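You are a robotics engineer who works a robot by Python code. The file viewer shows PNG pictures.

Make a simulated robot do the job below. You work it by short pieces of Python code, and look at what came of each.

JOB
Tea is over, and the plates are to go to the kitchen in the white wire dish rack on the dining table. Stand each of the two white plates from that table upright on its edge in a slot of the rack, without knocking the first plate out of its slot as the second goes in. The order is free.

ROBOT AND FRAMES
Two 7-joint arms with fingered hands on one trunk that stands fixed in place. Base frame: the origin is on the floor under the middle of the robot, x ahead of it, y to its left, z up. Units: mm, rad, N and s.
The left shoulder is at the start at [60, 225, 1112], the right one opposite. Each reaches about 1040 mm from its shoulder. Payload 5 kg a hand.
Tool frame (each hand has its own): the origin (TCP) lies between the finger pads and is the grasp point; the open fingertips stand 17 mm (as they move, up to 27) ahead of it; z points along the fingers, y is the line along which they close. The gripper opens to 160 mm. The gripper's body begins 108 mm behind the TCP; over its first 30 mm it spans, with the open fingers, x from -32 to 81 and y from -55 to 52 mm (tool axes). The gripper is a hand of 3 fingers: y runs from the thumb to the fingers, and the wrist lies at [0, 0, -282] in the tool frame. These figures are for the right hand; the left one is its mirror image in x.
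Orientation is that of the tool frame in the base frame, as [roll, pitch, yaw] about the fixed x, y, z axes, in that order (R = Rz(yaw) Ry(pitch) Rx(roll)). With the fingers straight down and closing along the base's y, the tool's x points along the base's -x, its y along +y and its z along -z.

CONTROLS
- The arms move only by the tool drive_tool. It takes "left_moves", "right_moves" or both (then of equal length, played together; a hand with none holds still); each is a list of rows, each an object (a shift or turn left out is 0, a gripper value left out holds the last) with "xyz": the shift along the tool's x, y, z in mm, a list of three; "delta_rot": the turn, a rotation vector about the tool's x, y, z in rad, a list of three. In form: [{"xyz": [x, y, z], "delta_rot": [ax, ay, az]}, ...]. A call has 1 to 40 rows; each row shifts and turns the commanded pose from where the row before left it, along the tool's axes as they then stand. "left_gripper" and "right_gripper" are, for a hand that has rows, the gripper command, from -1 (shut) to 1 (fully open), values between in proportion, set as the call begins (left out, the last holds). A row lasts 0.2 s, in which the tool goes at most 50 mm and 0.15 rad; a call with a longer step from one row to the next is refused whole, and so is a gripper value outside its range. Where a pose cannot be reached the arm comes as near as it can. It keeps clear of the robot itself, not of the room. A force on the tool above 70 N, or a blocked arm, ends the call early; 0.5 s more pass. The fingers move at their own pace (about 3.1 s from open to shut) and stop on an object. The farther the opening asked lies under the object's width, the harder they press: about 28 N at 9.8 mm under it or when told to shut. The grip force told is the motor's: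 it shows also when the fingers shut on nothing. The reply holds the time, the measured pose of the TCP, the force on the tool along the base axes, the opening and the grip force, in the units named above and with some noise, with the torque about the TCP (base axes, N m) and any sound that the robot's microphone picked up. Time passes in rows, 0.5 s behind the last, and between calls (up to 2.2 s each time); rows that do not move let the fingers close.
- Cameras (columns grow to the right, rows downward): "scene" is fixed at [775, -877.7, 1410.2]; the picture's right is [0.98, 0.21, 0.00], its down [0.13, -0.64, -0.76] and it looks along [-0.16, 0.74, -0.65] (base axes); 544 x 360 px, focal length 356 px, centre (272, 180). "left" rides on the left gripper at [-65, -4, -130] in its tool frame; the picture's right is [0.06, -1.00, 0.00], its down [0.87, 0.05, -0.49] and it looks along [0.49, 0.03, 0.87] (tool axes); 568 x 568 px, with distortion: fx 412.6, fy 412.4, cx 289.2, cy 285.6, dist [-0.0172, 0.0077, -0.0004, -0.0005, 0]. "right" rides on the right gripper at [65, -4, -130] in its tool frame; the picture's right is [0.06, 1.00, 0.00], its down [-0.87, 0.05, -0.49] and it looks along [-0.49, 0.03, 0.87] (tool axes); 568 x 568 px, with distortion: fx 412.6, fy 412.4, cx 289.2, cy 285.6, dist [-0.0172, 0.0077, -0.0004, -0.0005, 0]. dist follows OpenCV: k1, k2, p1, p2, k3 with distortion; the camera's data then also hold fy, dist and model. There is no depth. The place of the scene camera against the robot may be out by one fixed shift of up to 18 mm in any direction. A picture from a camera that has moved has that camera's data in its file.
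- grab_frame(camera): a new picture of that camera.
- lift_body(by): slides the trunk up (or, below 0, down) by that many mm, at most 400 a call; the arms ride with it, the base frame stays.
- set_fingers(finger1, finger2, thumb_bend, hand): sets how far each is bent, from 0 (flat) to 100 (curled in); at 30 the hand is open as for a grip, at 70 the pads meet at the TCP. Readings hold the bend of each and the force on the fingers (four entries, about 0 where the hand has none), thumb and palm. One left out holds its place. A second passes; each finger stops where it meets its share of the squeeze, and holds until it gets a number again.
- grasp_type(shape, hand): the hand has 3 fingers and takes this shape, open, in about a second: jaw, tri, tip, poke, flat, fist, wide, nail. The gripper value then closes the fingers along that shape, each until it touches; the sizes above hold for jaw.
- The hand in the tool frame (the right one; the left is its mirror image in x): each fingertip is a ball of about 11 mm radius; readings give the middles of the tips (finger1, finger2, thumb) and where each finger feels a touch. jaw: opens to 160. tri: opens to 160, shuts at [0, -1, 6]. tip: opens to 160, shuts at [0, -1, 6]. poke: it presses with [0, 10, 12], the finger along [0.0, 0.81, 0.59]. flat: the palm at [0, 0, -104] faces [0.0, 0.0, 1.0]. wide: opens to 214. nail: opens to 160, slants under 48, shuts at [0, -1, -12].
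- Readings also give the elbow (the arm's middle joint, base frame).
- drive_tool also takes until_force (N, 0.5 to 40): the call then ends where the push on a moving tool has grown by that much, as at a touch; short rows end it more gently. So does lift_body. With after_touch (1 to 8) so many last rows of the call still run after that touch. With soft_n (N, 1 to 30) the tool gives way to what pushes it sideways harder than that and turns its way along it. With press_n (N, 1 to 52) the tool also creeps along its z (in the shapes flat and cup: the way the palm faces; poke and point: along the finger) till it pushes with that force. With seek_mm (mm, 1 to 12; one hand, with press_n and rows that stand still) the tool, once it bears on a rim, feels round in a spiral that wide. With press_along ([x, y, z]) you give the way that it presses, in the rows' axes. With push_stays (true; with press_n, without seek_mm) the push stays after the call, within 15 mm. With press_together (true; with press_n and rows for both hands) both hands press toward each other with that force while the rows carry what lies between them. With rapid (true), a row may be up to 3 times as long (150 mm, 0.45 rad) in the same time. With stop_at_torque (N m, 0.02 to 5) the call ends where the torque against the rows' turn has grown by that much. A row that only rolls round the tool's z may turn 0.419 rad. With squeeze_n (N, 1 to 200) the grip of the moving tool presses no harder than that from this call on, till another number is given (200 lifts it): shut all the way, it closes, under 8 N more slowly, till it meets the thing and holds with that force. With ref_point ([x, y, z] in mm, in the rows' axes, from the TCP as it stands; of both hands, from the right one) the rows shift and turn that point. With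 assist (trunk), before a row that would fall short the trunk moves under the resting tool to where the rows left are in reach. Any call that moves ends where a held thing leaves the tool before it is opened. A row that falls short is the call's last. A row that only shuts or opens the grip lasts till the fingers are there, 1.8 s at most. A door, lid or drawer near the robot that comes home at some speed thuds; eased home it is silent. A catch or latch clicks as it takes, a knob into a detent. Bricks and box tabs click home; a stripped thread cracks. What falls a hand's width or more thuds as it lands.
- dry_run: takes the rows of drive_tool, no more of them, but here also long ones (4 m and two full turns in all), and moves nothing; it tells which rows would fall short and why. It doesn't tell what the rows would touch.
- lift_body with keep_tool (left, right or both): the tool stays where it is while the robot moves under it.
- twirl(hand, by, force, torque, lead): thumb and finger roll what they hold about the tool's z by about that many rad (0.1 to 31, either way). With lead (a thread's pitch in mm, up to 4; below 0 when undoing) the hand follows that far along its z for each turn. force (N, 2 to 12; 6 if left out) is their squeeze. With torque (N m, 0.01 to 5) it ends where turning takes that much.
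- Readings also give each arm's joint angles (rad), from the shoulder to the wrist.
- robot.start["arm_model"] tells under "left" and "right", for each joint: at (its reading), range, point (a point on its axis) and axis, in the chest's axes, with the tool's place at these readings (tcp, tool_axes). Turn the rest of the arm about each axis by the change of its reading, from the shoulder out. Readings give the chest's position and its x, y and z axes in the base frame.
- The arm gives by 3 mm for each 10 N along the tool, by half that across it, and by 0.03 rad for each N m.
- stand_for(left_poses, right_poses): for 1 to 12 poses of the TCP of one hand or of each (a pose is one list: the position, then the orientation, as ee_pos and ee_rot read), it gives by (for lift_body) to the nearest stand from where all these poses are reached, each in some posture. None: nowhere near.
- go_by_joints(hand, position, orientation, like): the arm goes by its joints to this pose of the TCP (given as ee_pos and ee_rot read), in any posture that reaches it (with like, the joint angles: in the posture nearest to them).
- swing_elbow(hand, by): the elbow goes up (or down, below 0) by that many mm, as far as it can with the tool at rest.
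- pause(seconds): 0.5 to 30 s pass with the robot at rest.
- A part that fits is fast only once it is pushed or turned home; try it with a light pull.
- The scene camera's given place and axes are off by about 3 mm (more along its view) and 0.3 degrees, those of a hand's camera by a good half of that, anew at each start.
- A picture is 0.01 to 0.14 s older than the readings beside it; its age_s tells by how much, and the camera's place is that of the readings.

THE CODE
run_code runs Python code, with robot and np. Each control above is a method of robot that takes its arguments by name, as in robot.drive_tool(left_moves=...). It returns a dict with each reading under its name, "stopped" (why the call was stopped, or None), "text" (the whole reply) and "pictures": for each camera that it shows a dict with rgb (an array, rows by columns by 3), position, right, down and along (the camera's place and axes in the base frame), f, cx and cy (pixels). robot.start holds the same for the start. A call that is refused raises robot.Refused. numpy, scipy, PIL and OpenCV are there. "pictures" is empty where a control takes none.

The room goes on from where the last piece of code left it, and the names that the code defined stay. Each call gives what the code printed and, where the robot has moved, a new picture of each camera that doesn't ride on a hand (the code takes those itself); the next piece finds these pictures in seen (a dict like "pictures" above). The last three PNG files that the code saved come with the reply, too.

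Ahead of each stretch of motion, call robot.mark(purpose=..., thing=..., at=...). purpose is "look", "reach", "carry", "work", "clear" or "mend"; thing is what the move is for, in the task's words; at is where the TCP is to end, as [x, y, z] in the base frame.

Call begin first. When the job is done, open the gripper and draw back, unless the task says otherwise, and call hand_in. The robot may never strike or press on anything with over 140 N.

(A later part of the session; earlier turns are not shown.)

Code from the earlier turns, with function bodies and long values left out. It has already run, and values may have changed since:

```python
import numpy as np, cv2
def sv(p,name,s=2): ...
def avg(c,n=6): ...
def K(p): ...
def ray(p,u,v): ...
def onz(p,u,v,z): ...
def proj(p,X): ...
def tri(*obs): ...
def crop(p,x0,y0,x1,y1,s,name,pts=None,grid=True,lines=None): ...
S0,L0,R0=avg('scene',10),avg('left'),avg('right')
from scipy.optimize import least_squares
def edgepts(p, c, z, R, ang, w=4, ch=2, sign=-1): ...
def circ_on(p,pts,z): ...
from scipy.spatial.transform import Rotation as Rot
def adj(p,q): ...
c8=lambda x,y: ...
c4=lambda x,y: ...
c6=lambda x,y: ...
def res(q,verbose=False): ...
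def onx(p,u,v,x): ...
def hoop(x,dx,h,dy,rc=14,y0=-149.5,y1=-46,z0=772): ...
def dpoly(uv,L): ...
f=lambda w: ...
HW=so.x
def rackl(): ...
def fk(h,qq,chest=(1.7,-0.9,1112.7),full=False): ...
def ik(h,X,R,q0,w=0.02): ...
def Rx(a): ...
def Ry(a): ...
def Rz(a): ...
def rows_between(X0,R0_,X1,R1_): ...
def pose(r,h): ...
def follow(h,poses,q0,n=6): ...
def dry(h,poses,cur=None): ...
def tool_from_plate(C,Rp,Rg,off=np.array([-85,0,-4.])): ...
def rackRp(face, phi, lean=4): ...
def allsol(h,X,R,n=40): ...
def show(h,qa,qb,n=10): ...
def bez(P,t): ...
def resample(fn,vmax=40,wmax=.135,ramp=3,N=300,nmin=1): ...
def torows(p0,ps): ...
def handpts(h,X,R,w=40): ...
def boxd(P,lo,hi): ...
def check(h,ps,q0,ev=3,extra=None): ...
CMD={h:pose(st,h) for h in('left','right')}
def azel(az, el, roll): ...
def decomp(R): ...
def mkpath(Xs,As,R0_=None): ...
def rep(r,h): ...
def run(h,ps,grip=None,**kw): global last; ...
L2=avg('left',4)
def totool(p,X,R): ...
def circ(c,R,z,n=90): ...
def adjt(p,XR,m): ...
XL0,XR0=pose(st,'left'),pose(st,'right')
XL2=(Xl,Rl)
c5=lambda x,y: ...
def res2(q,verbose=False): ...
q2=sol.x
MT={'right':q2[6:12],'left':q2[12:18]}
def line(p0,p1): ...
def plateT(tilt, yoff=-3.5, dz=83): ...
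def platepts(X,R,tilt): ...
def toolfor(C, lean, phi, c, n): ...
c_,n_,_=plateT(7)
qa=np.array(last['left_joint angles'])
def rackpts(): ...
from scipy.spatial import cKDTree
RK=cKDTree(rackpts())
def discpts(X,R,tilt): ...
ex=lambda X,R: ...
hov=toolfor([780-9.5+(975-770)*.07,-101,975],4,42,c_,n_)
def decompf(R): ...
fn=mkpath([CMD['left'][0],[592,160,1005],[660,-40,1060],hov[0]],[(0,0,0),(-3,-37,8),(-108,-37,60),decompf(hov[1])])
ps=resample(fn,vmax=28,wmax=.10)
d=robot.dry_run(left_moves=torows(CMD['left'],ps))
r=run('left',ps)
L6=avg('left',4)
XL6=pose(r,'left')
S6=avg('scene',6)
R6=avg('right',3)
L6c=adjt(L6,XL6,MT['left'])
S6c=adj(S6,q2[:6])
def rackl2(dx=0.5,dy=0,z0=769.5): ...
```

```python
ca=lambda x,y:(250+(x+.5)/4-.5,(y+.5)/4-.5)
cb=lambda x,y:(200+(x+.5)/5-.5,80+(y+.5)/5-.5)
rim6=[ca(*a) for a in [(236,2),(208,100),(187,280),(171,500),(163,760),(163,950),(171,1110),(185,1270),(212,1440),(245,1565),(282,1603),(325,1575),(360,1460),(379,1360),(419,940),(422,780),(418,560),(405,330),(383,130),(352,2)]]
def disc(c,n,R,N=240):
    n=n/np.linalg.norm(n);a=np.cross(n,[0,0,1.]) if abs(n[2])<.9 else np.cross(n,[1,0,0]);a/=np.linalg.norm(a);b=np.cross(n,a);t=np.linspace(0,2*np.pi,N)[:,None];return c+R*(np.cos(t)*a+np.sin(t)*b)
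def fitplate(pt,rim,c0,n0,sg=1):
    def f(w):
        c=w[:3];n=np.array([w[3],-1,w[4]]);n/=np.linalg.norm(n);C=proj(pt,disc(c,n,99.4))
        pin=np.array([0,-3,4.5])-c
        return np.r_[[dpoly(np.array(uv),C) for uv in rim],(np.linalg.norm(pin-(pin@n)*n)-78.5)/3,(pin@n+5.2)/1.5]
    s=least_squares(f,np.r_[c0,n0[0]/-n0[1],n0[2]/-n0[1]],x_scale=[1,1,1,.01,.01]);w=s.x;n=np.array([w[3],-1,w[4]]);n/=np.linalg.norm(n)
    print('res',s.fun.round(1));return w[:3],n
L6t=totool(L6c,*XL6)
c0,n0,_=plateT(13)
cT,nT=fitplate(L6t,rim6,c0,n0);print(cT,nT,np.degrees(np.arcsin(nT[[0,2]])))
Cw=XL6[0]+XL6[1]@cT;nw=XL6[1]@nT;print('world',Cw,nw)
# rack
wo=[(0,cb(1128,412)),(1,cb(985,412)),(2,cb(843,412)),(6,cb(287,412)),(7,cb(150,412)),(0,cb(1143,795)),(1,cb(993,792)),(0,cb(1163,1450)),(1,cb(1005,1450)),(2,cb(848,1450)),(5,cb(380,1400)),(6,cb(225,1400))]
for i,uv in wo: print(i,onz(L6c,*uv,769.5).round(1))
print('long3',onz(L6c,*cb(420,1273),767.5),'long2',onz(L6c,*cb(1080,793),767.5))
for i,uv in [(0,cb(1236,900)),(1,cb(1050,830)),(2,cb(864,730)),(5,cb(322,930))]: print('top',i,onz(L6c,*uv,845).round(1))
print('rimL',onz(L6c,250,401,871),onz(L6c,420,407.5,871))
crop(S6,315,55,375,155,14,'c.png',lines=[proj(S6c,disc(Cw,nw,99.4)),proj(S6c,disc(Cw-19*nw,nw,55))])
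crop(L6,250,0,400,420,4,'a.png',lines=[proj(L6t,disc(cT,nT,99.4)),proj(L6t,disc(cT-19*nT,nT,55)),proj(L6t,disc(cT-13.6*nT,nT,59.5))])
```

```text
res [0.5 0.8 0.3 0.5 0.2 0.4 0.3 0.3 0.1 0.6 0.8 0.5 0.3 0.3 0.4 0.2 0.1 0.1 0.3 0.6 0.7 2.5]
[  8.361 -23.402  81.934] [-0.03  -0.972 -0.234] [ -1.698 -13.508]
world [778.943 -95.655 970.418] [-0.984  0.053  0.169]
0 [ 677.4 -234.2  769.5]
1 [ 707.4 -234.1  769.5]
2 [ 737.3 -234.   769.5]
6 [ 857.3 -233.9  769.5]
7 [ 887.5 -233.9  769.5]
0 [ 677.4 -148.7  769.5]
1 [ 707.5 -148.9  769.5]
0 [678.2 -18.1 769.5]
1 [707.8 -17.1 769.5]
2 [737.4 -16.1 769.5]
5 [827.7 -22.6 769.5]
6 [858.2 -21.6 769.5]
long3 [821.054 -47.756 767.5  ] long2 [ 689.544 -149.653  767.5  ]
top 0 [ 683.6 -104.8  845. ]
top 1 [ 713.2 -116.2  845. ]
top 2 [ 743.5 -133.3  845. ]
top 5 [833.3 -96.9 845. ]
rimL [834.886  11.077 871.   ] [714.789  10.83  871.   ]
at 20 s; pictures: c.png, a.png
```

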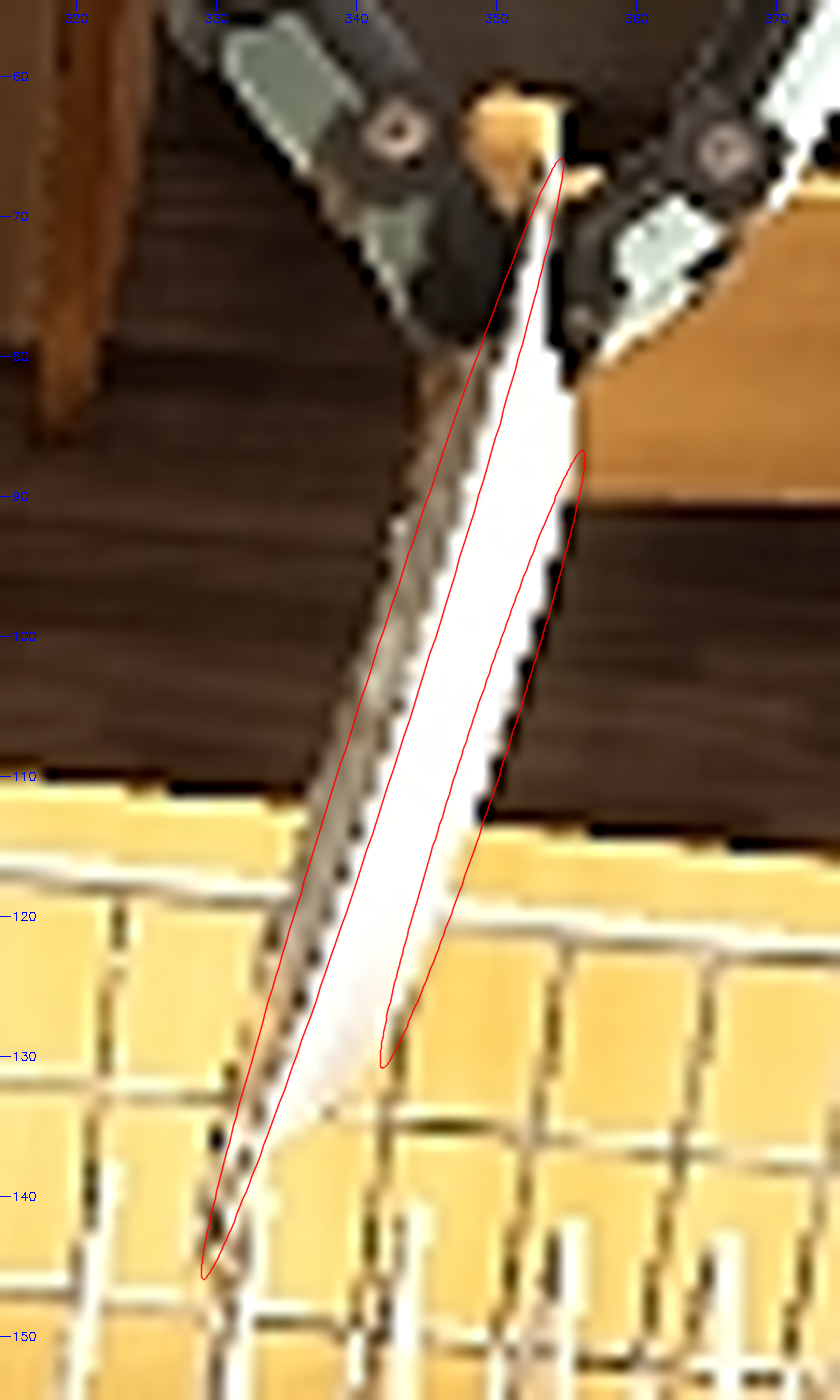

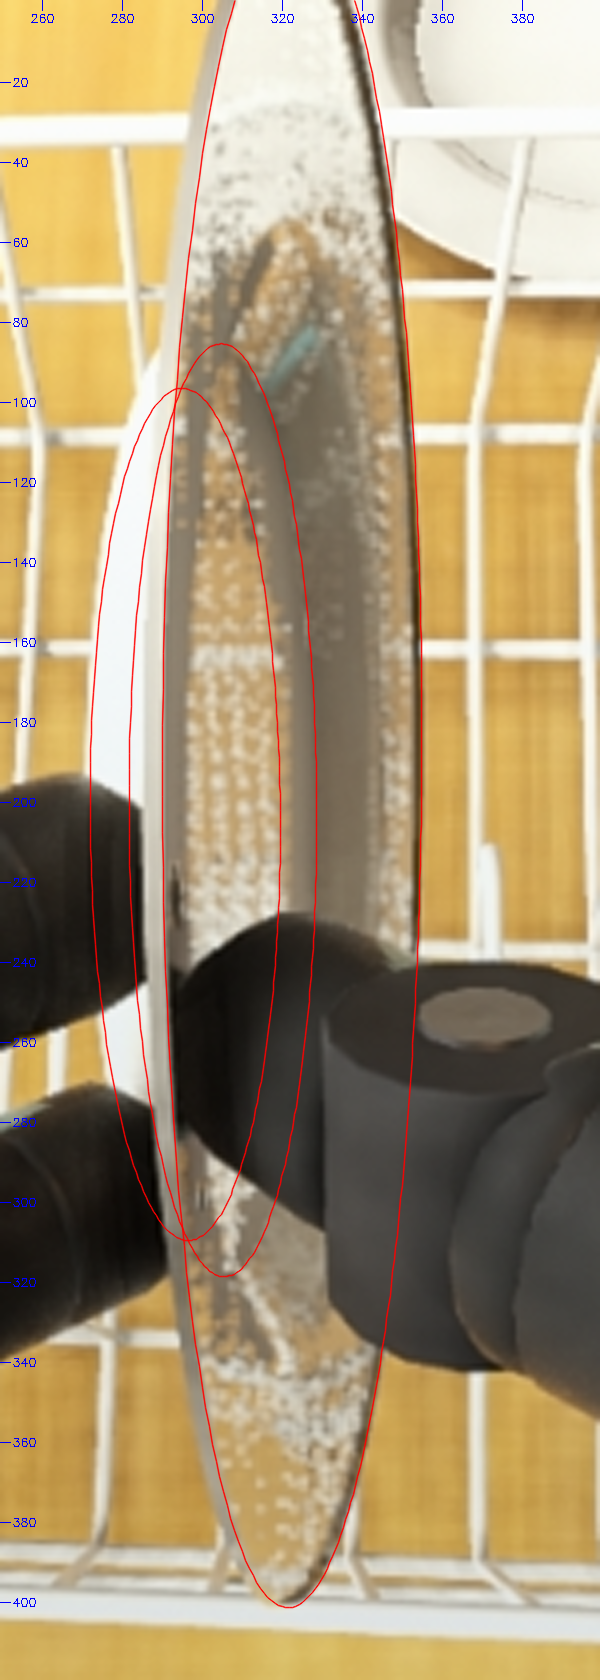

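```python
def retarget(h,meas,cT,nT,C,lean,spin=0):
    X,R=meas;nw=R@nT;nt=np.array([-np.cos(np.radians(lean)),0,np.sin(np.radians(lean))])
    ax=np.cross(nw,nt);dR=Rot.from_rotvec(nt*np.radians(spin)).as_matrix()@Rot.from_rotvec(ax/np.linalg.norm(ax)*np.arcsin(np.linalg.norm(ax))).as_matrix()
    R2=dR@R;return np.array(C,float)-R2@cT,R2
def slotx(i,z): return 677.5+15+30*i-9.5+(z-769.5)*.078
t1=retarget('left',XL6,cT,nT,[slotx(3,935)+2,-100.5,935],4.5);print(t1[0],decomp(t1[1]))
tf=retarget('left',XL6,cT,nT,[slotx(3,855),-99,855],4.5);print(tf[0])
p0=CMD['left'];ln=line(p0,t1)
def fn(t):
    s=min(1,t/.6);s=s*(2-s);R=ln(s)[1]
    Ca=p0[0]+p0[1]@cT;Cb=t1[0]+t1[1]@cT
    Cc=np.array([Ca[0]+(Cb[0]+2.7*(1-t)-Ca[0])*s,Ca[1]+(Cb[1]-Ca[1])*s,Ca[2]+(Cb[2]-Ca[2])*t*t])
    return Cc-R@cT,R
ps=resample(fn,vmax=9,wmax=.035,ramp=1);print(len(ps))
for X,R in ps:
    D=disc(X+R@cT,R@nT,99.4);print(D[D[:,2].argmin()].round(1),RK.query(D-[2,0,0])[0].min().round(1))
_=check('left',ps+[tf],np.array(last['left_joint angles']),20)
d=robot.dry_run(left_moves=torows(CMD['left'],ps+[tf]));print(d['text'])
assert 'every row is in reach' in d['text']
robot.mark(purpose='carry',thing='left white plate',at=[float(v) for v in tf[0]])
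r=run('left',ps)
L7=avg('left',3);XL7=pose(r,'left');S7=avg('scene',5)
L7c=adjt(L7,XL7,MT['left']);L7t=totool(L7c,*XL7)
HW[0]=5.9
crop(L7,250,0,400,420,4,'a.png',lines=[proj(L7t,disc(cT,nT,99.4)),proj(L7t,disc(cT-19*nT,nT,55))])
crop(L7,200,80,500,420,5,'b.png',lines=[proj(L7c,l) for l in rackl2(2.5)])
crop(S7,305,70,375,190,12,'c.png')
```

```text
[ 796.677  -50.03  1003.605] (-75, 47, 100)
[788.437 -48.53  923.605]
8
[764.7 -95.6 871.4] 26.9
[770.3 -97.5 870.4] 24.9
[775.7 -99.2 868.4] 23.1
[ 780.6 -100.9  863. ] 19.3
[ 781.  -101.2  855.2] 12.9
[ 780.6 -101.2  847.5] 8.4
[ 780.3 -101.2  839.8] 8.3
[ 780.1 -101.2  835.9] 8.5
0 [ 797.  -46. 1037.] [ 0.08 -0.66 -0.74] [-0.16  1.09  0.04  0.75 -0.04  1.38 -0.27] e 0.0 dq 0.02 rack 120 tab 246 wr [ 773.  141. 1247.] 
8 [788. -49. 924.] [ 0.18 -0.65 -0.74] [-0.08  1.08  0.11  1.1   0.13  0.9  -0.3 ] e 0.0 dq 0.17 rack 3 tab 129 wr [ 739.  136. 1131.] 
every row is in reach
left fingertips at the last pose, as now bent (base frame): [[796.0, -62.0, 931.0], [795.0, -40.0, 911.0], [776.0, -53.0, 920.0]]
stopped None t 21.6
  ee_pos [798.7, -48.9, 1012.4]
  contact_force [2.6, 3.6, 12.5]
  wrist_torque [0.03, 0.02, 0.01]
  width 3.3
  finger_force 28.1
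  finger forces [14.9, 13.1, 0.1, 0.0, 24.1, 0.0]
  fingertips [[-14.9, 7.3, 5.1], [15.4, 7.6, 4.8], [-0.3, -12.5, 3.5]]
  joint angles [-0.141, 1.009, 0.07, 0.998, 0.068, 1.063, -0.246]
  elbow [415.6, 237.4, 1302.0]
  azel (-74, 47, 100) cmd err [2.  1.1 8.8] [-0.004 -0.004  0.004] chest [-0.6, -0.4, 1113.6]
  left_touch [[-14.8, -0.7, 3.7], [15.0, -0.9, 5.6], [0.2, -4.6, 3.4]]
at 22 s; pictures: scene, a.png, b.png, c.png
```

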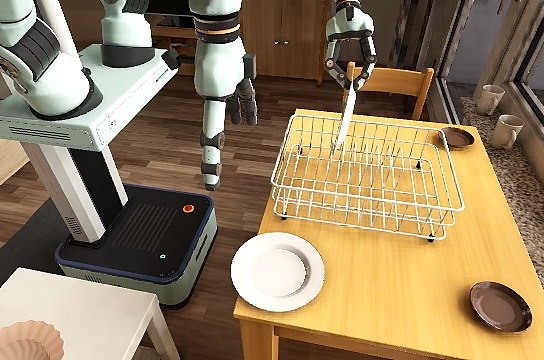

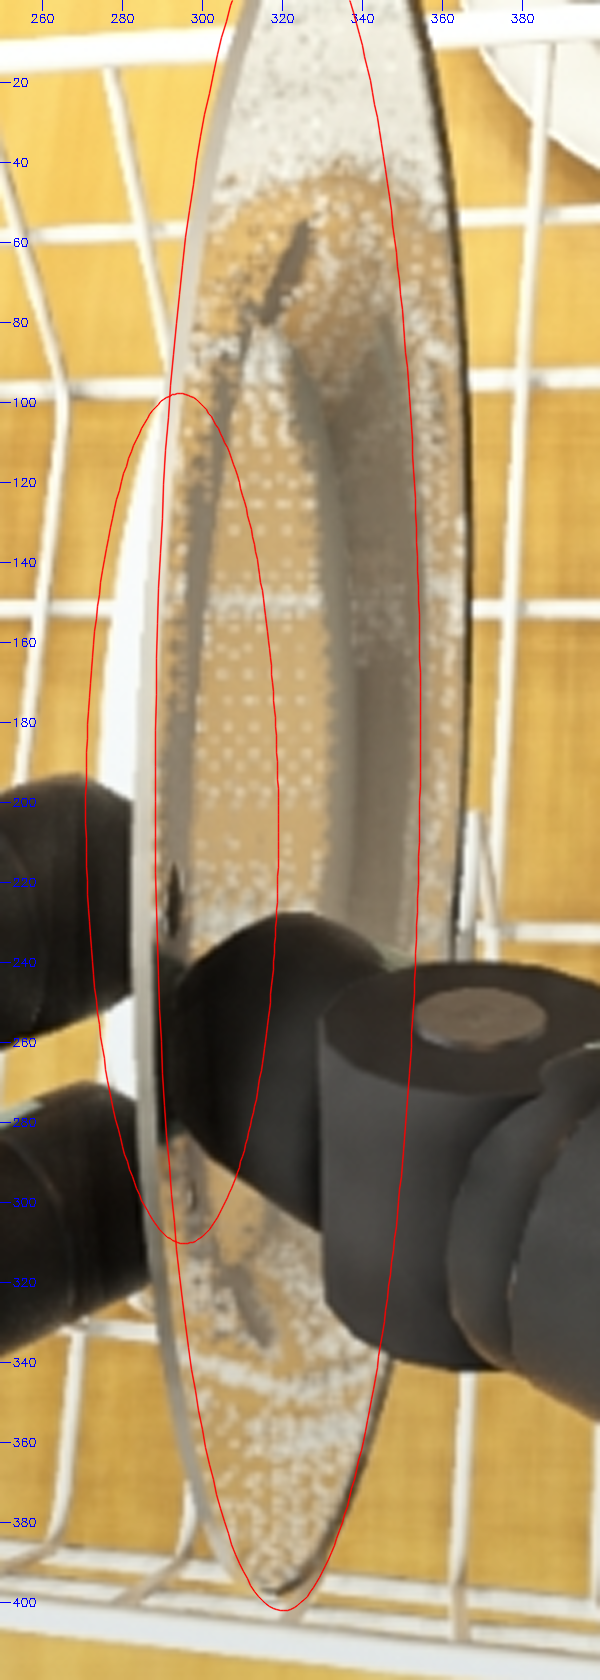

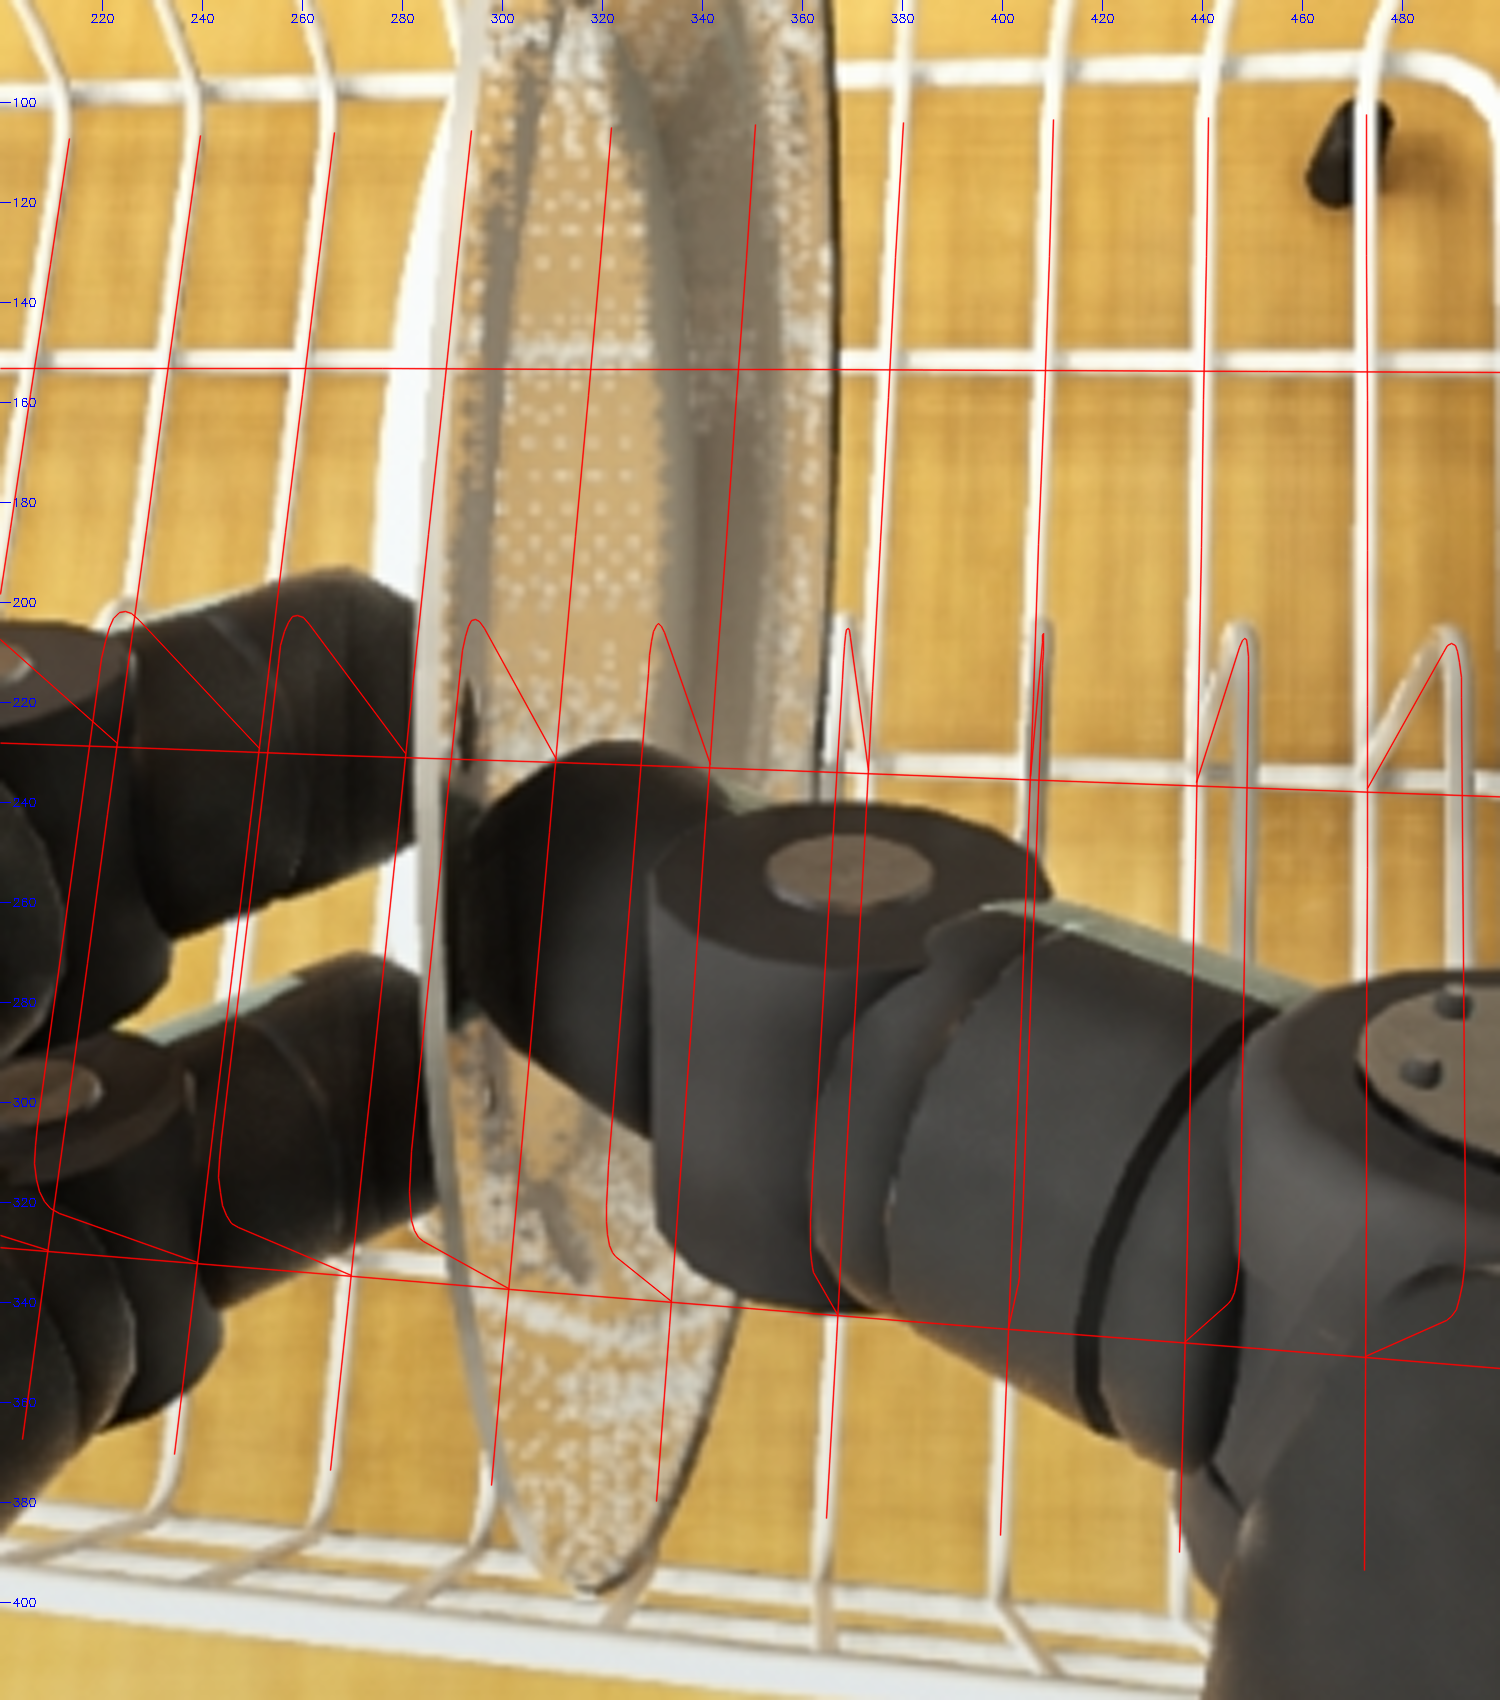

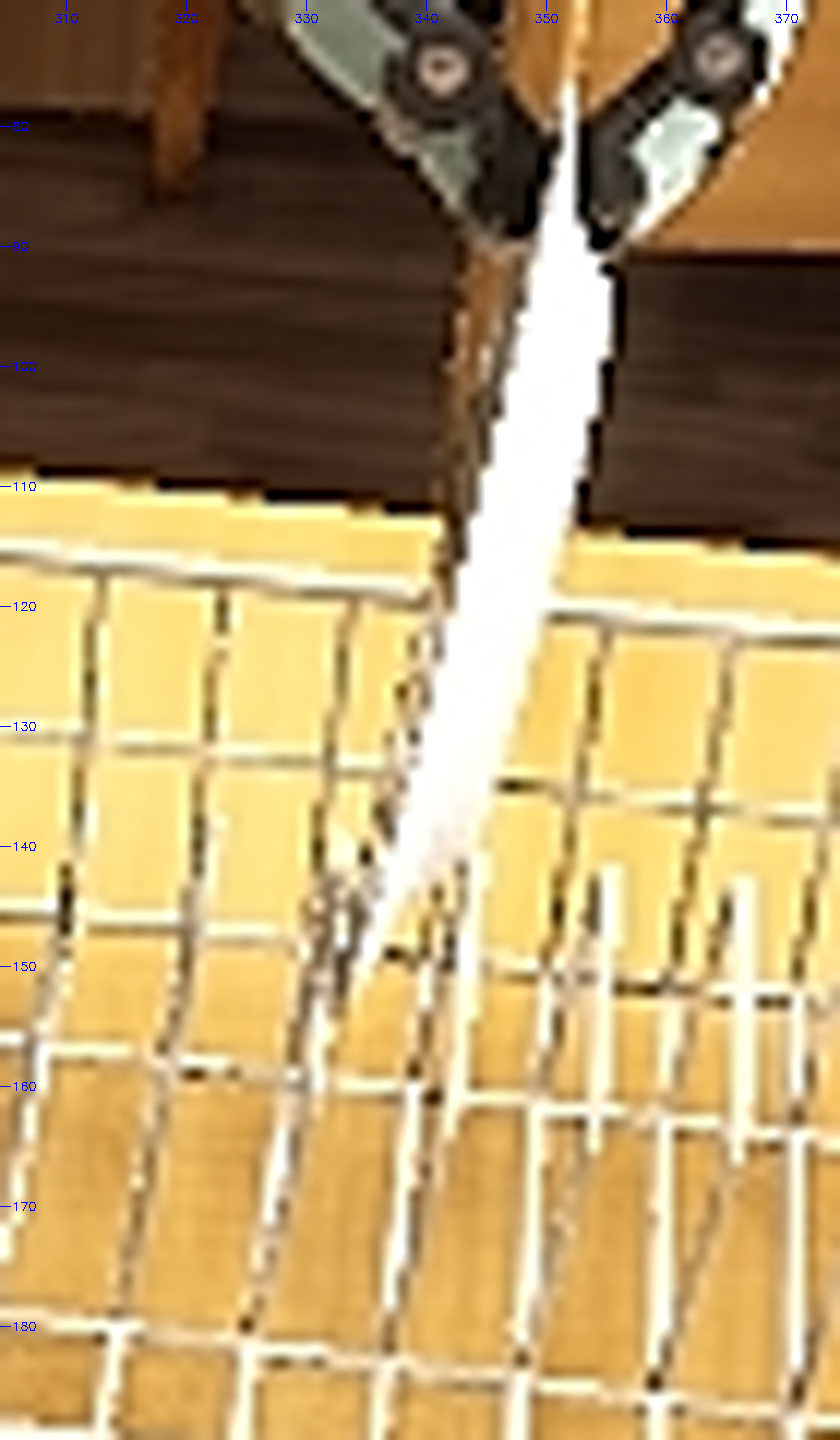

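```python
rim7=[ca(*a) for a in [(256,2),(220,130),(192,300),(168,520),(155,760),(153,950),(158,1120),(172,1280),(200,1450),(240,1565),(274,1596),(320,1560),(365,1440),(392,1355),(457,950),(468,740),(473,520),(466,300),(447,130),(422,2)]]
cT7,nT7=fitplate(L7t,rim7,cT,nT);print(cT7,nT7,np.degrees(np.arcsin(nT7[[0,2]])))
Cw=XL7[0]+XL7[1]@cT7;nw=XL7[1]@nT7;D=disc(Cw,nw,99.4);print('world',Cw,nw,D[D[:,2].argmin()])
```

```text
res [0.5 0.5 0.2 0.2 0.1 0.  0.  0.4 0.6 0.2 0.7 0.3 1.6 0.5 0.9 0.3 0.5 0.5 0.2 0.9 0.3 2. ]
[  4.838 -27.342  79.938] [-0.009 -0.96  -0.281] [ -0.498 -16.304]
world [ 786.294 -101.524  947.302] [-0.994  0.044  0.096] [ 776.716 -101.754  848.364]
at 22 s; pictures: none, as the robot has not moved
```

```python
p0=CMD['left'];Xs=[p0[0],p0[0]+[0,0,16],p0[0]+[2,0,17],p0[0]+[10,0,15]]
ps=[(bez(Xs,t),p0[1]) for t in (.2,.45,.7,.9,1)]
robot.mark(purpose='mend',thing='left white plate',at=[float(v) for v in Xs[-1]])
r=run('left',ps)
L8=avg('left',3);XL8=pose(r,'left');S8=avg('scene',5)
L8c=adjt(L8,XL8,MT['left']);L8t=totool(L8c,*XL8)
crop(L8,250,0,400,420,4,'a.png')
crop(L8,200,80,500,420,5,'b.png',lines=[proj(L8c,l) for l in rackl2(2.5)])
crop(S8,305,70,375,190,12,'c.png')
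```

```text
stopped None t 23.1
  ee_pos [806.6, -50.6, 1018.1]
  contact_force [0.6, 0.1, -2.7]
  wrist_torque [0.19, -0.03, 0.0]
  width 3.3
  finger_force 28.4
  finger forces [11.9, 11.7, 0.0, 0.1, 23.8, 0.1]
  fingertips [[-14.9, 7.3, 5.1], [15.4, 7.6, 4.8], [-0.5, -13.0, 3.1]]
  joint angles [-0.154, 1.04, 0.054, 0.913, 0.037, 1.133, -0.239]
  elbow [420.0, 227.3, 1292.1]
  azel (-75, 47, 100) cmd err [-0.1 -0.6 -0.5] [0.001 0.001 0.002] chest [-0.3, -0.1, 1114.8]
  left_touch [[-15.4, -1.6, 4.5], [14.7, -1.3, 5.2], [-1.3, -3.3, 4.2]]
at 23 s; pictures: scene, a.png, b.png, c.png
```

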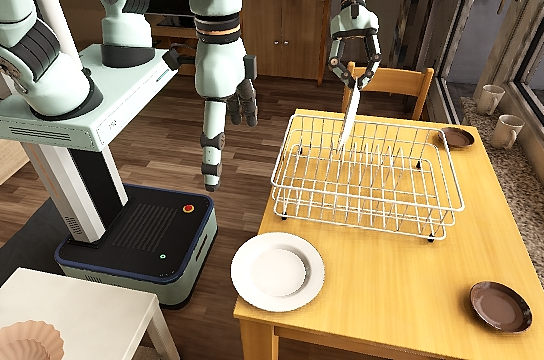

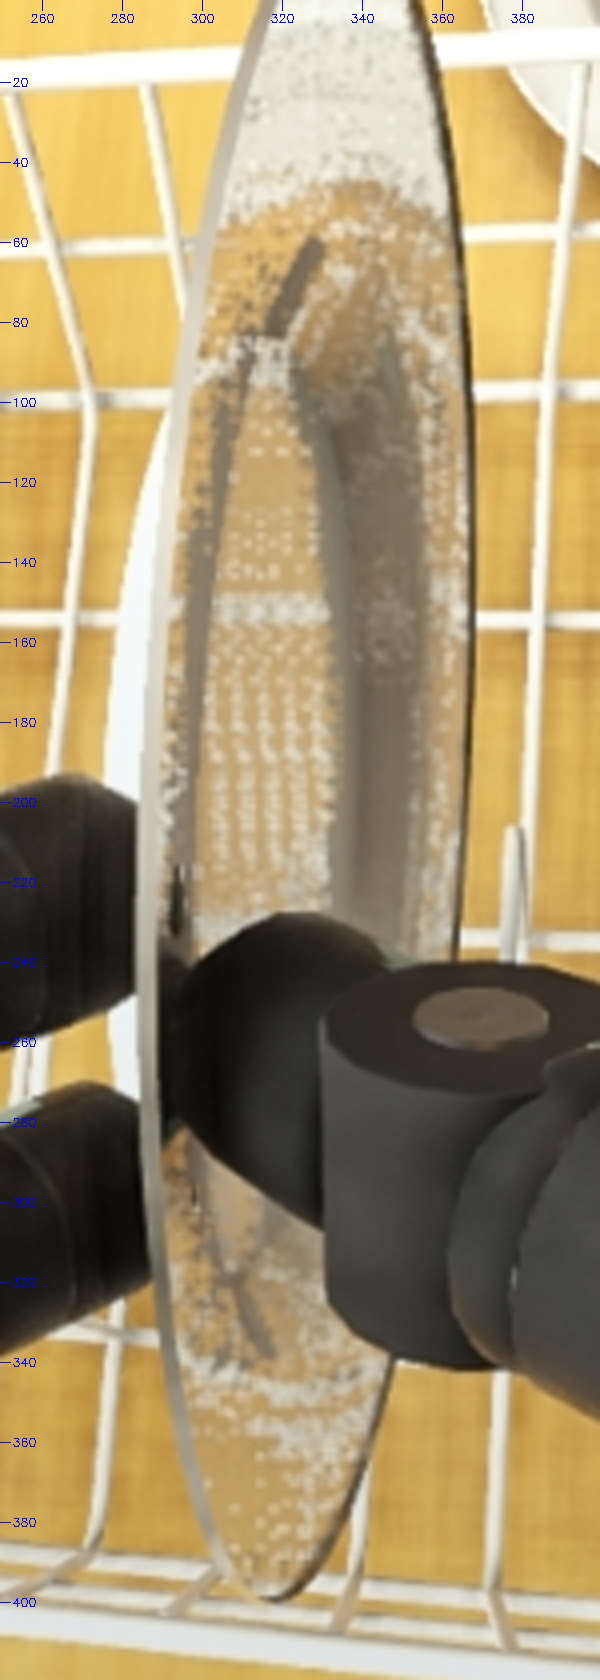

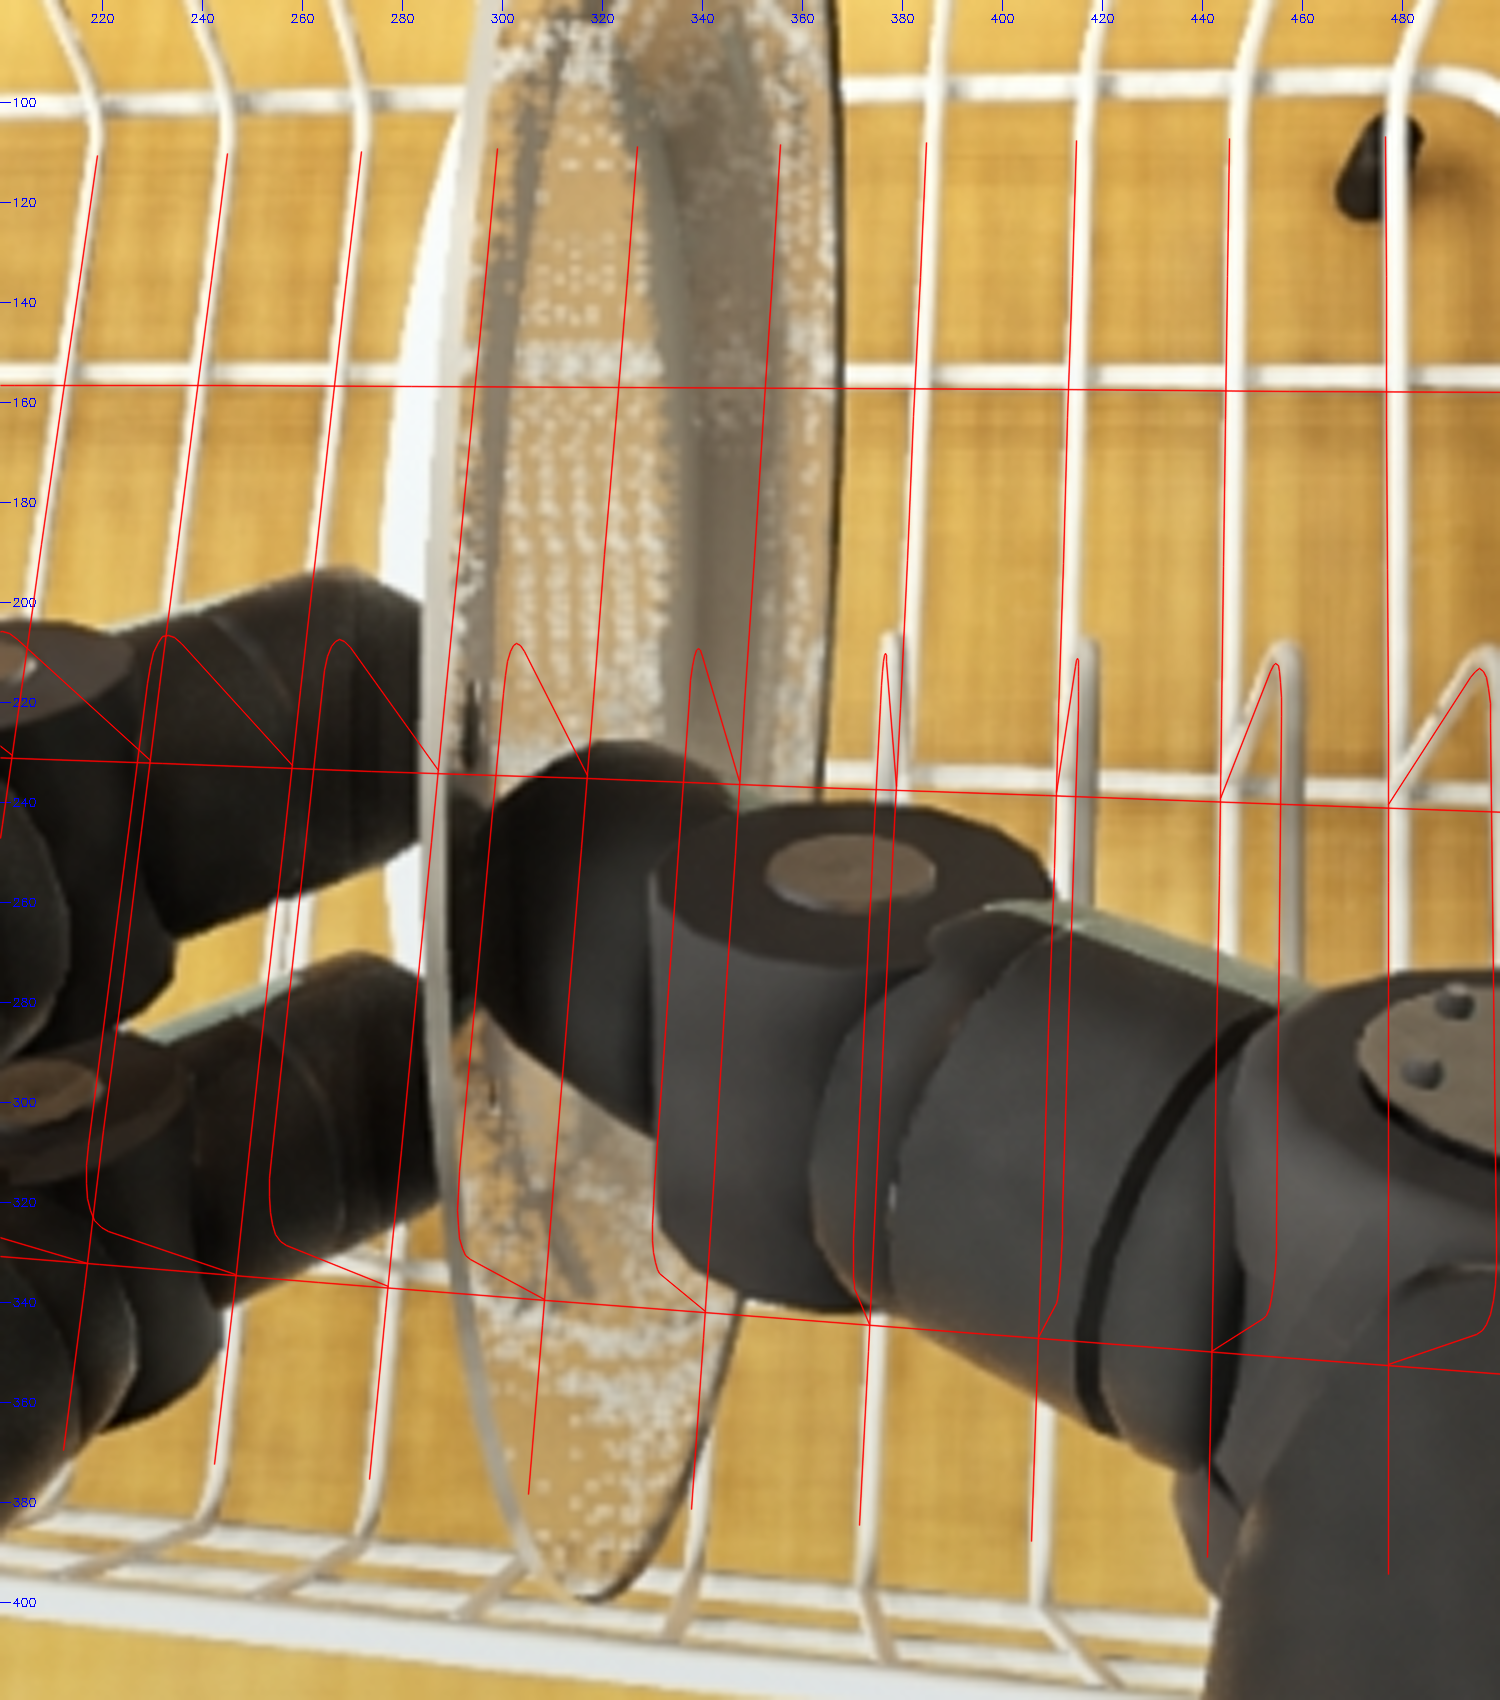

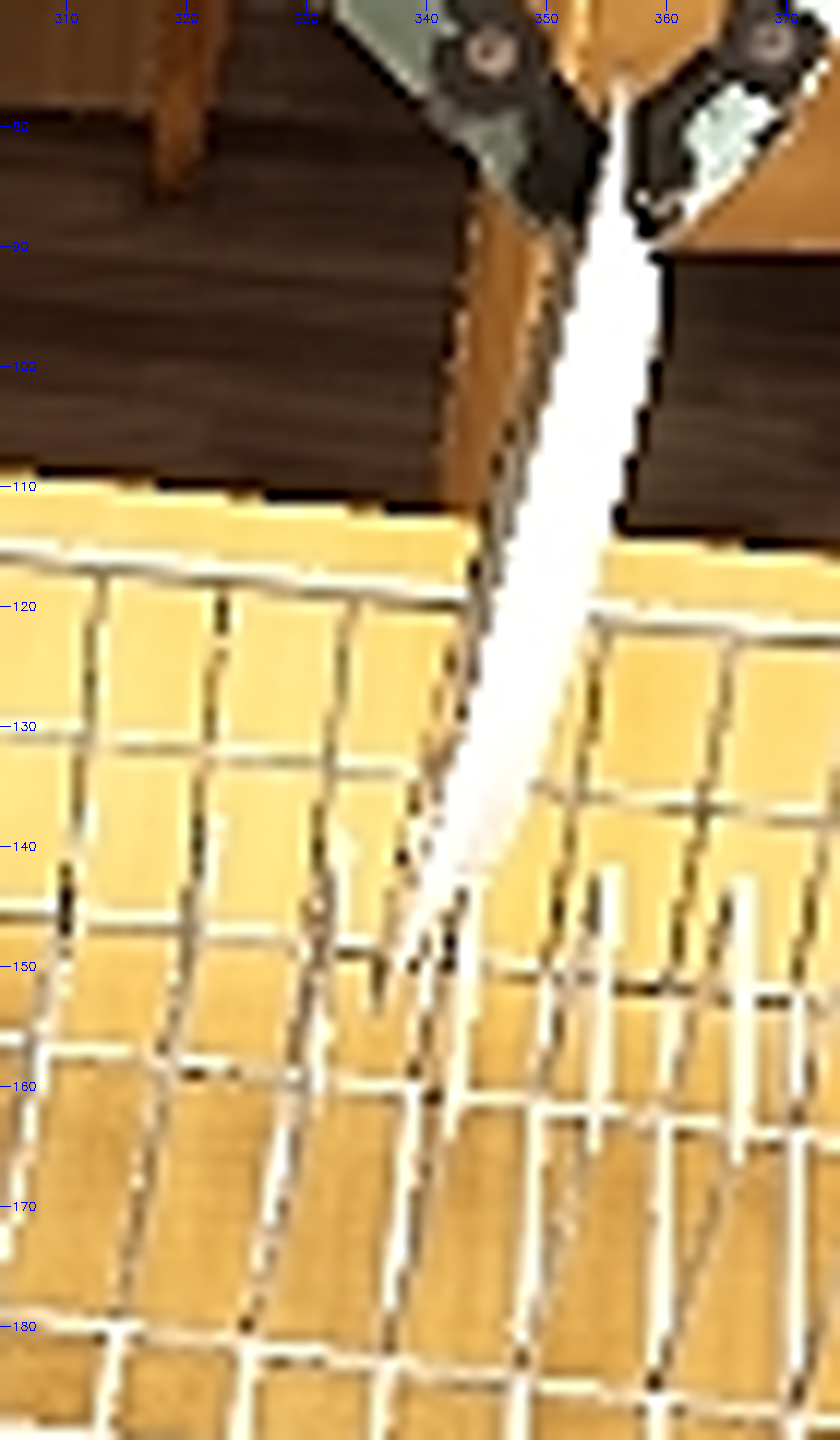

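```python
rim8=[ca(*a) for a in [(266,2),(230,130),(200,300),(173,520),(160,760),(157,950),(160,1120),(172,1280),(198,1450),(238,1570),(274,1602),(322,1565),(366,1445),(394,1358),(460,950),(471,740),(476,520),(469,300),(450,130),(424,2)]]
def nomcam(p,h,XR=None):
    # camera from mount data
    sg=1 if h=='right' else -1
    q_=dict(p);q_['position']=np.array([65.*sg,-4,-130]);return q_
Lts=[totool(adjt(a,b,MT['left']),*b) for a,b in[(L0,XL0),(L2,XL2),(L6,XL6),(L7,XL7),(L8,XL8)]]
for p in Lts: print(p['position'],p['right'],p['along'])
LT=dict(Lts[0])
for k in['position','right','down','along']:LT[k]=np.mean([p[k] for p in Lts],0)
def toworld(pt,X,R):
    p=dict(pt);p['position']=X+R@pt['position']
    for k in['right','down','along']:p[k]=R@pt[k]
    return p
cT8,nT8=fitplate(LT,rim8,cT7,nT7);print(cT8,nT8,np.degrees(np.arcsin(nT8[[0,2]])))
RL=rackl2(2.5,z0=769.5)
def fithand(pt,XR,obs):
    def pz(w): return XR[0]+w[:3],Rot.from_rotvec(w[3:]).as_matrix()@XR[1]
    def f(w):
        p=toworld(pt,*pz(w));return np.r_[[dpoly(np.array(uv),proj(p,RL[i]))/.6 for i,uv in obs],w[:3]/1.5,w[3:]/.004]
    s=least_squares(f,np.zeros(6)+1e-4,x_scale=[1,1,1,.002,.002,.002]);print('handfit',s.x,s.fun.round(1));return pz(s.x)
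obs8=[(13+0,cb(1398,300)),(13+1,cb(1237,300)),(13+2,cb(1078,300)),(13+3,cb(926,300)),(13+7,cb(347,300)),(13+8,cb(210,300)),(13+2,cb(1044,1480)),(13+3,cb(874,1450)),(13+6,cb(386,1420)),(13+7,cb(229,1400)),(1,cb(1294,900)),(2,cb(1085,850)),(3,cb(886,750)),(10,cb(1150,376)),(10,cb(130,373)),(11,cb(990,779)),(12,cb(360,1272))]
XF=fithand(LT,XL8,obs8)
for XR in (XF,XL8,CMD['left']):
    Cw=XR[0]+XR[1]@cT8;nw=XR[1]@nT8;D=disc(Cw,nw,99.4);print('world',Cw,nw,D[D[:,2].argmin()])
crop(S8,305,70,375,190,12,'c.png',lines=[proj(S6c,disc(Cw,nw,99.4)),proj(S6c,disc(Cw-19*nw,nw,55))]+[proj(S6c,l) for l in RL[3:6]])
```

```text
[ -65.457   -4.313 -129.449] [ 0.058 -0.998  0.   ] [0.488 0.029 0.872]
[ -65.679   -2.609 -127.801] [ 0.058 -0.998  0.001] [0.487 0.029 0.873]
[ -63.618   -2.5   -128.585] [ 0.061 -0.998 -0.001] [0.488 0.029 0.872]
[ -63.797   -3.262 -128.828] [ 0.06  -0.998  0.001] [0.486 0.03  0.873]
[ -65.696   -2.988 -129.093] [ 0.06  -0.998 -0.001] [0.489 0.028 0.872]
res [0.2 0.2 0.1 0.4 0.1 0.3 0.  0.2 0.3 0.1 0.4 0.1 1.6 0.4 1.  0.3 0.5 0.5 0.2 0.9 0.3 1.9]
[  5.331 -27.764  79.94 ] [-0.008 -0.959 -0.284] [ -0.437 -16.487]
handfit [ 1.113  1.161 -0.669  0.004 -0.001 -0.003] [ 0.5  0.3  0.5  0.1  0.4  0.7  0.2  0.2  1.   0.   0.5  0.   0.6  0.6  0.2  0.1  0.7  0.7  0.8 -0.4  0.9 -0.3 -0.7]
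world [ 794.336 -101.141  951.57 ] [-0.993  0.051  0.102] [ 784.151 -101.268  852.693]
world [ 793.277 -102.568  952.437] [-0.993  0.049  0.103] [ 782.983 -102.713  853.572]
world [ 793.333 -102.04   952.98 ] [-0.993  0.051  0.102] [ 783.148 -102.171  854.103]
at 23 s; pictures: c.png
```

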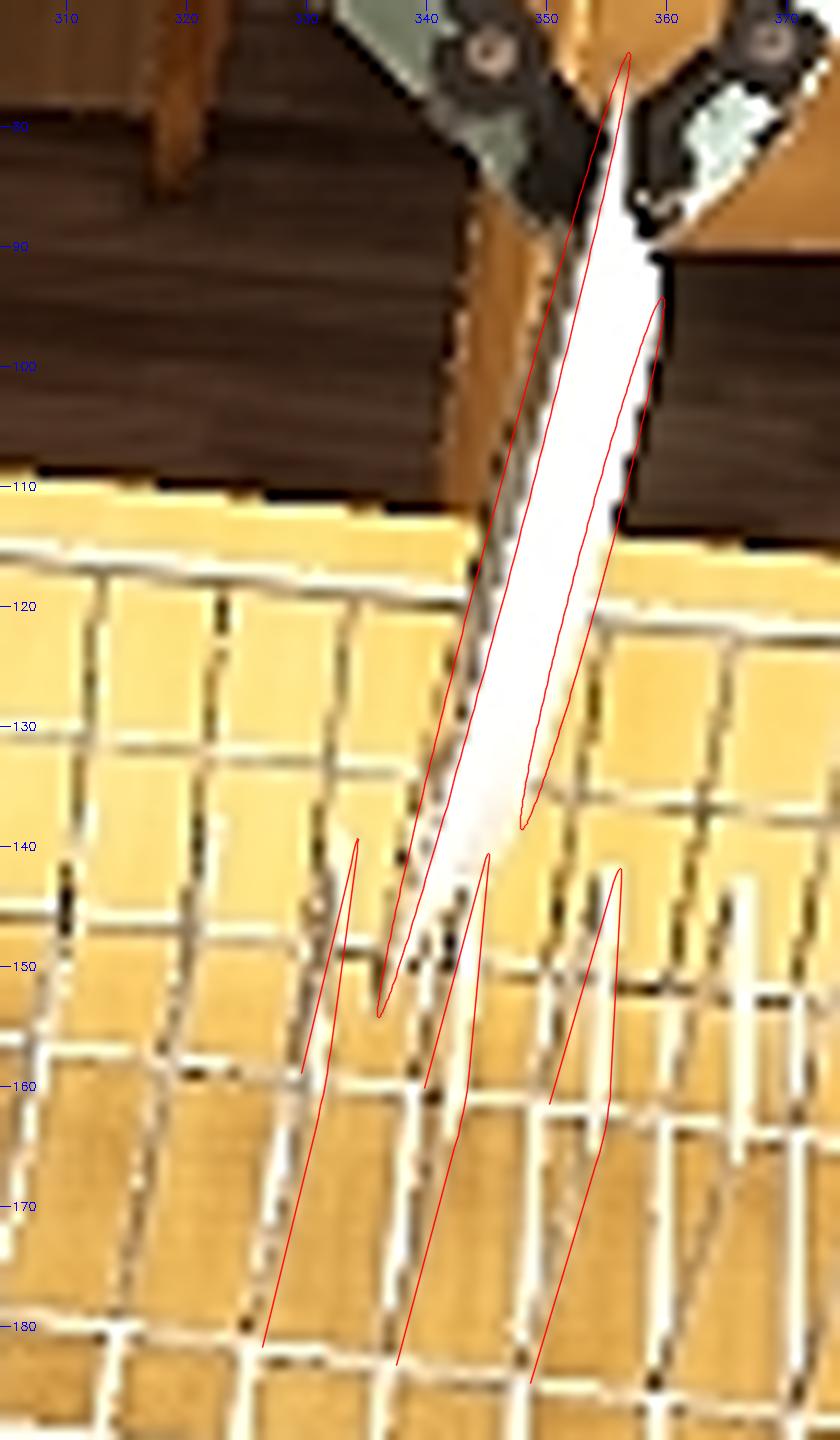

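```python
def descend(h,XF,cT,nT,x845,ytar,zend,zslow,yawfix=True):
    X0,R0c=CMD[h];Cw=XF[0]+XF[1]@cT;nw=XF[1]@nT
    yaw=np.degrees(np.arctan2(nw[1],-nw[0]));sl=nw[2]/np.hypot(nw[0],nw[1])
    Cc=X0+R0c@cT   # commanded centre; shifts are relative
    off=x845+sl*(Cw[2]-845)-Cw[0]
    zs=list(np.arange(Cw[2]-2,zslow,-5));zs=zs+list(np.arange(zs[-1]-3,zend,-1.5));ps=[]
    for z in zs:
        dz=Cw[2]-z;s1=np.clip(dz/22,0,1);s2=np.clip((Cw[2]-99.4-dz-845+2)/-30,0,1) if off<0 else s1
        R=Rz(yaw*s1)@R0c
        Cn=Cc+np.array([-sl*dz+off*s2,(ytar-Cw[1])*np.clip(dz/80,0,1),-dz]);ps.append((Cn-R@cT,R))
    print('yaw',yaw,'off',off,'n end',ps[-1][1]@R0c.T@nw,len(ps));return ps
ps=descend('left',XF,cT8,nT8,779.5,-99.3,849,864)
print(ps[-1][0])
d=robot.dry_run(left_moves=torows(CMD['left'],ps));print(d['text'])
assert 'every row is in reach' in d['text']
robot.mark(purpose='carry',thing='left white plate',at=[float(v) for v in ps[-5][0]])
r=run('left',ps,until_force=2.5)
L9=avg('left',3);XL9=pose(r,'left');S9=avg('scene',5)
print('centre',XL9[0]+XL9[1]@cT8)
sv(L9,'a.png',2);crop(S9,295,90,385,210,10,'c.png')
```

```text
yaw 2.9642081009509567 off -3.880424260797213 n end [-0.995  0.     0.102] 27
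[789.603 -47.569 916.605]
every row is in reach
left fingertips at the last pose, as now bent (base frame): [[798.0, -61.0, 923.0], [796.0, -39.0, 903.0], [777.0, -52.0, 912.0]]
stopped stopped in row 18 (left hand): the force on the tool changed by as much as was asked; the commanded pose now lies on the row's line, as far along as the tool got t 27.3
  ee_pos [791.9, -47.3, 940.0]
  contact_force [0.5, 0.8, -1.1]
  wrist_torque [0.13, 0.01, -0.03]
  width 3.4
  finger_force 28.6
  finger forces [12.3, 11.8, 0.1, 0.1, 23.9, 0.0]
  fingertips [[-14.9, 7.3, 5.1], [15.4, 7.6, 4.8], [-0.5, -13.0, 3.1]]
  joint angles [-0.096, 1.044, 0.096, 1.134, 0.148, 0.846, -0.234]
  elbow [422.6, 244.7, 1283.3]
  azel (-72, 47, 100) cmd err [ 2.3  0.3 23.4] [ 0.    -0.002  0.001] chest [-0.5, -0.0, 1114.8]
  left_touch [[-14.6, -0.5, 3.8], [15.5, -1.0, 4.7], [-0.7, -3.7, 4.0]]
centre [781.426 -99.925 874.345]
at 27 s; pictures: scene, a.png, c.png
```

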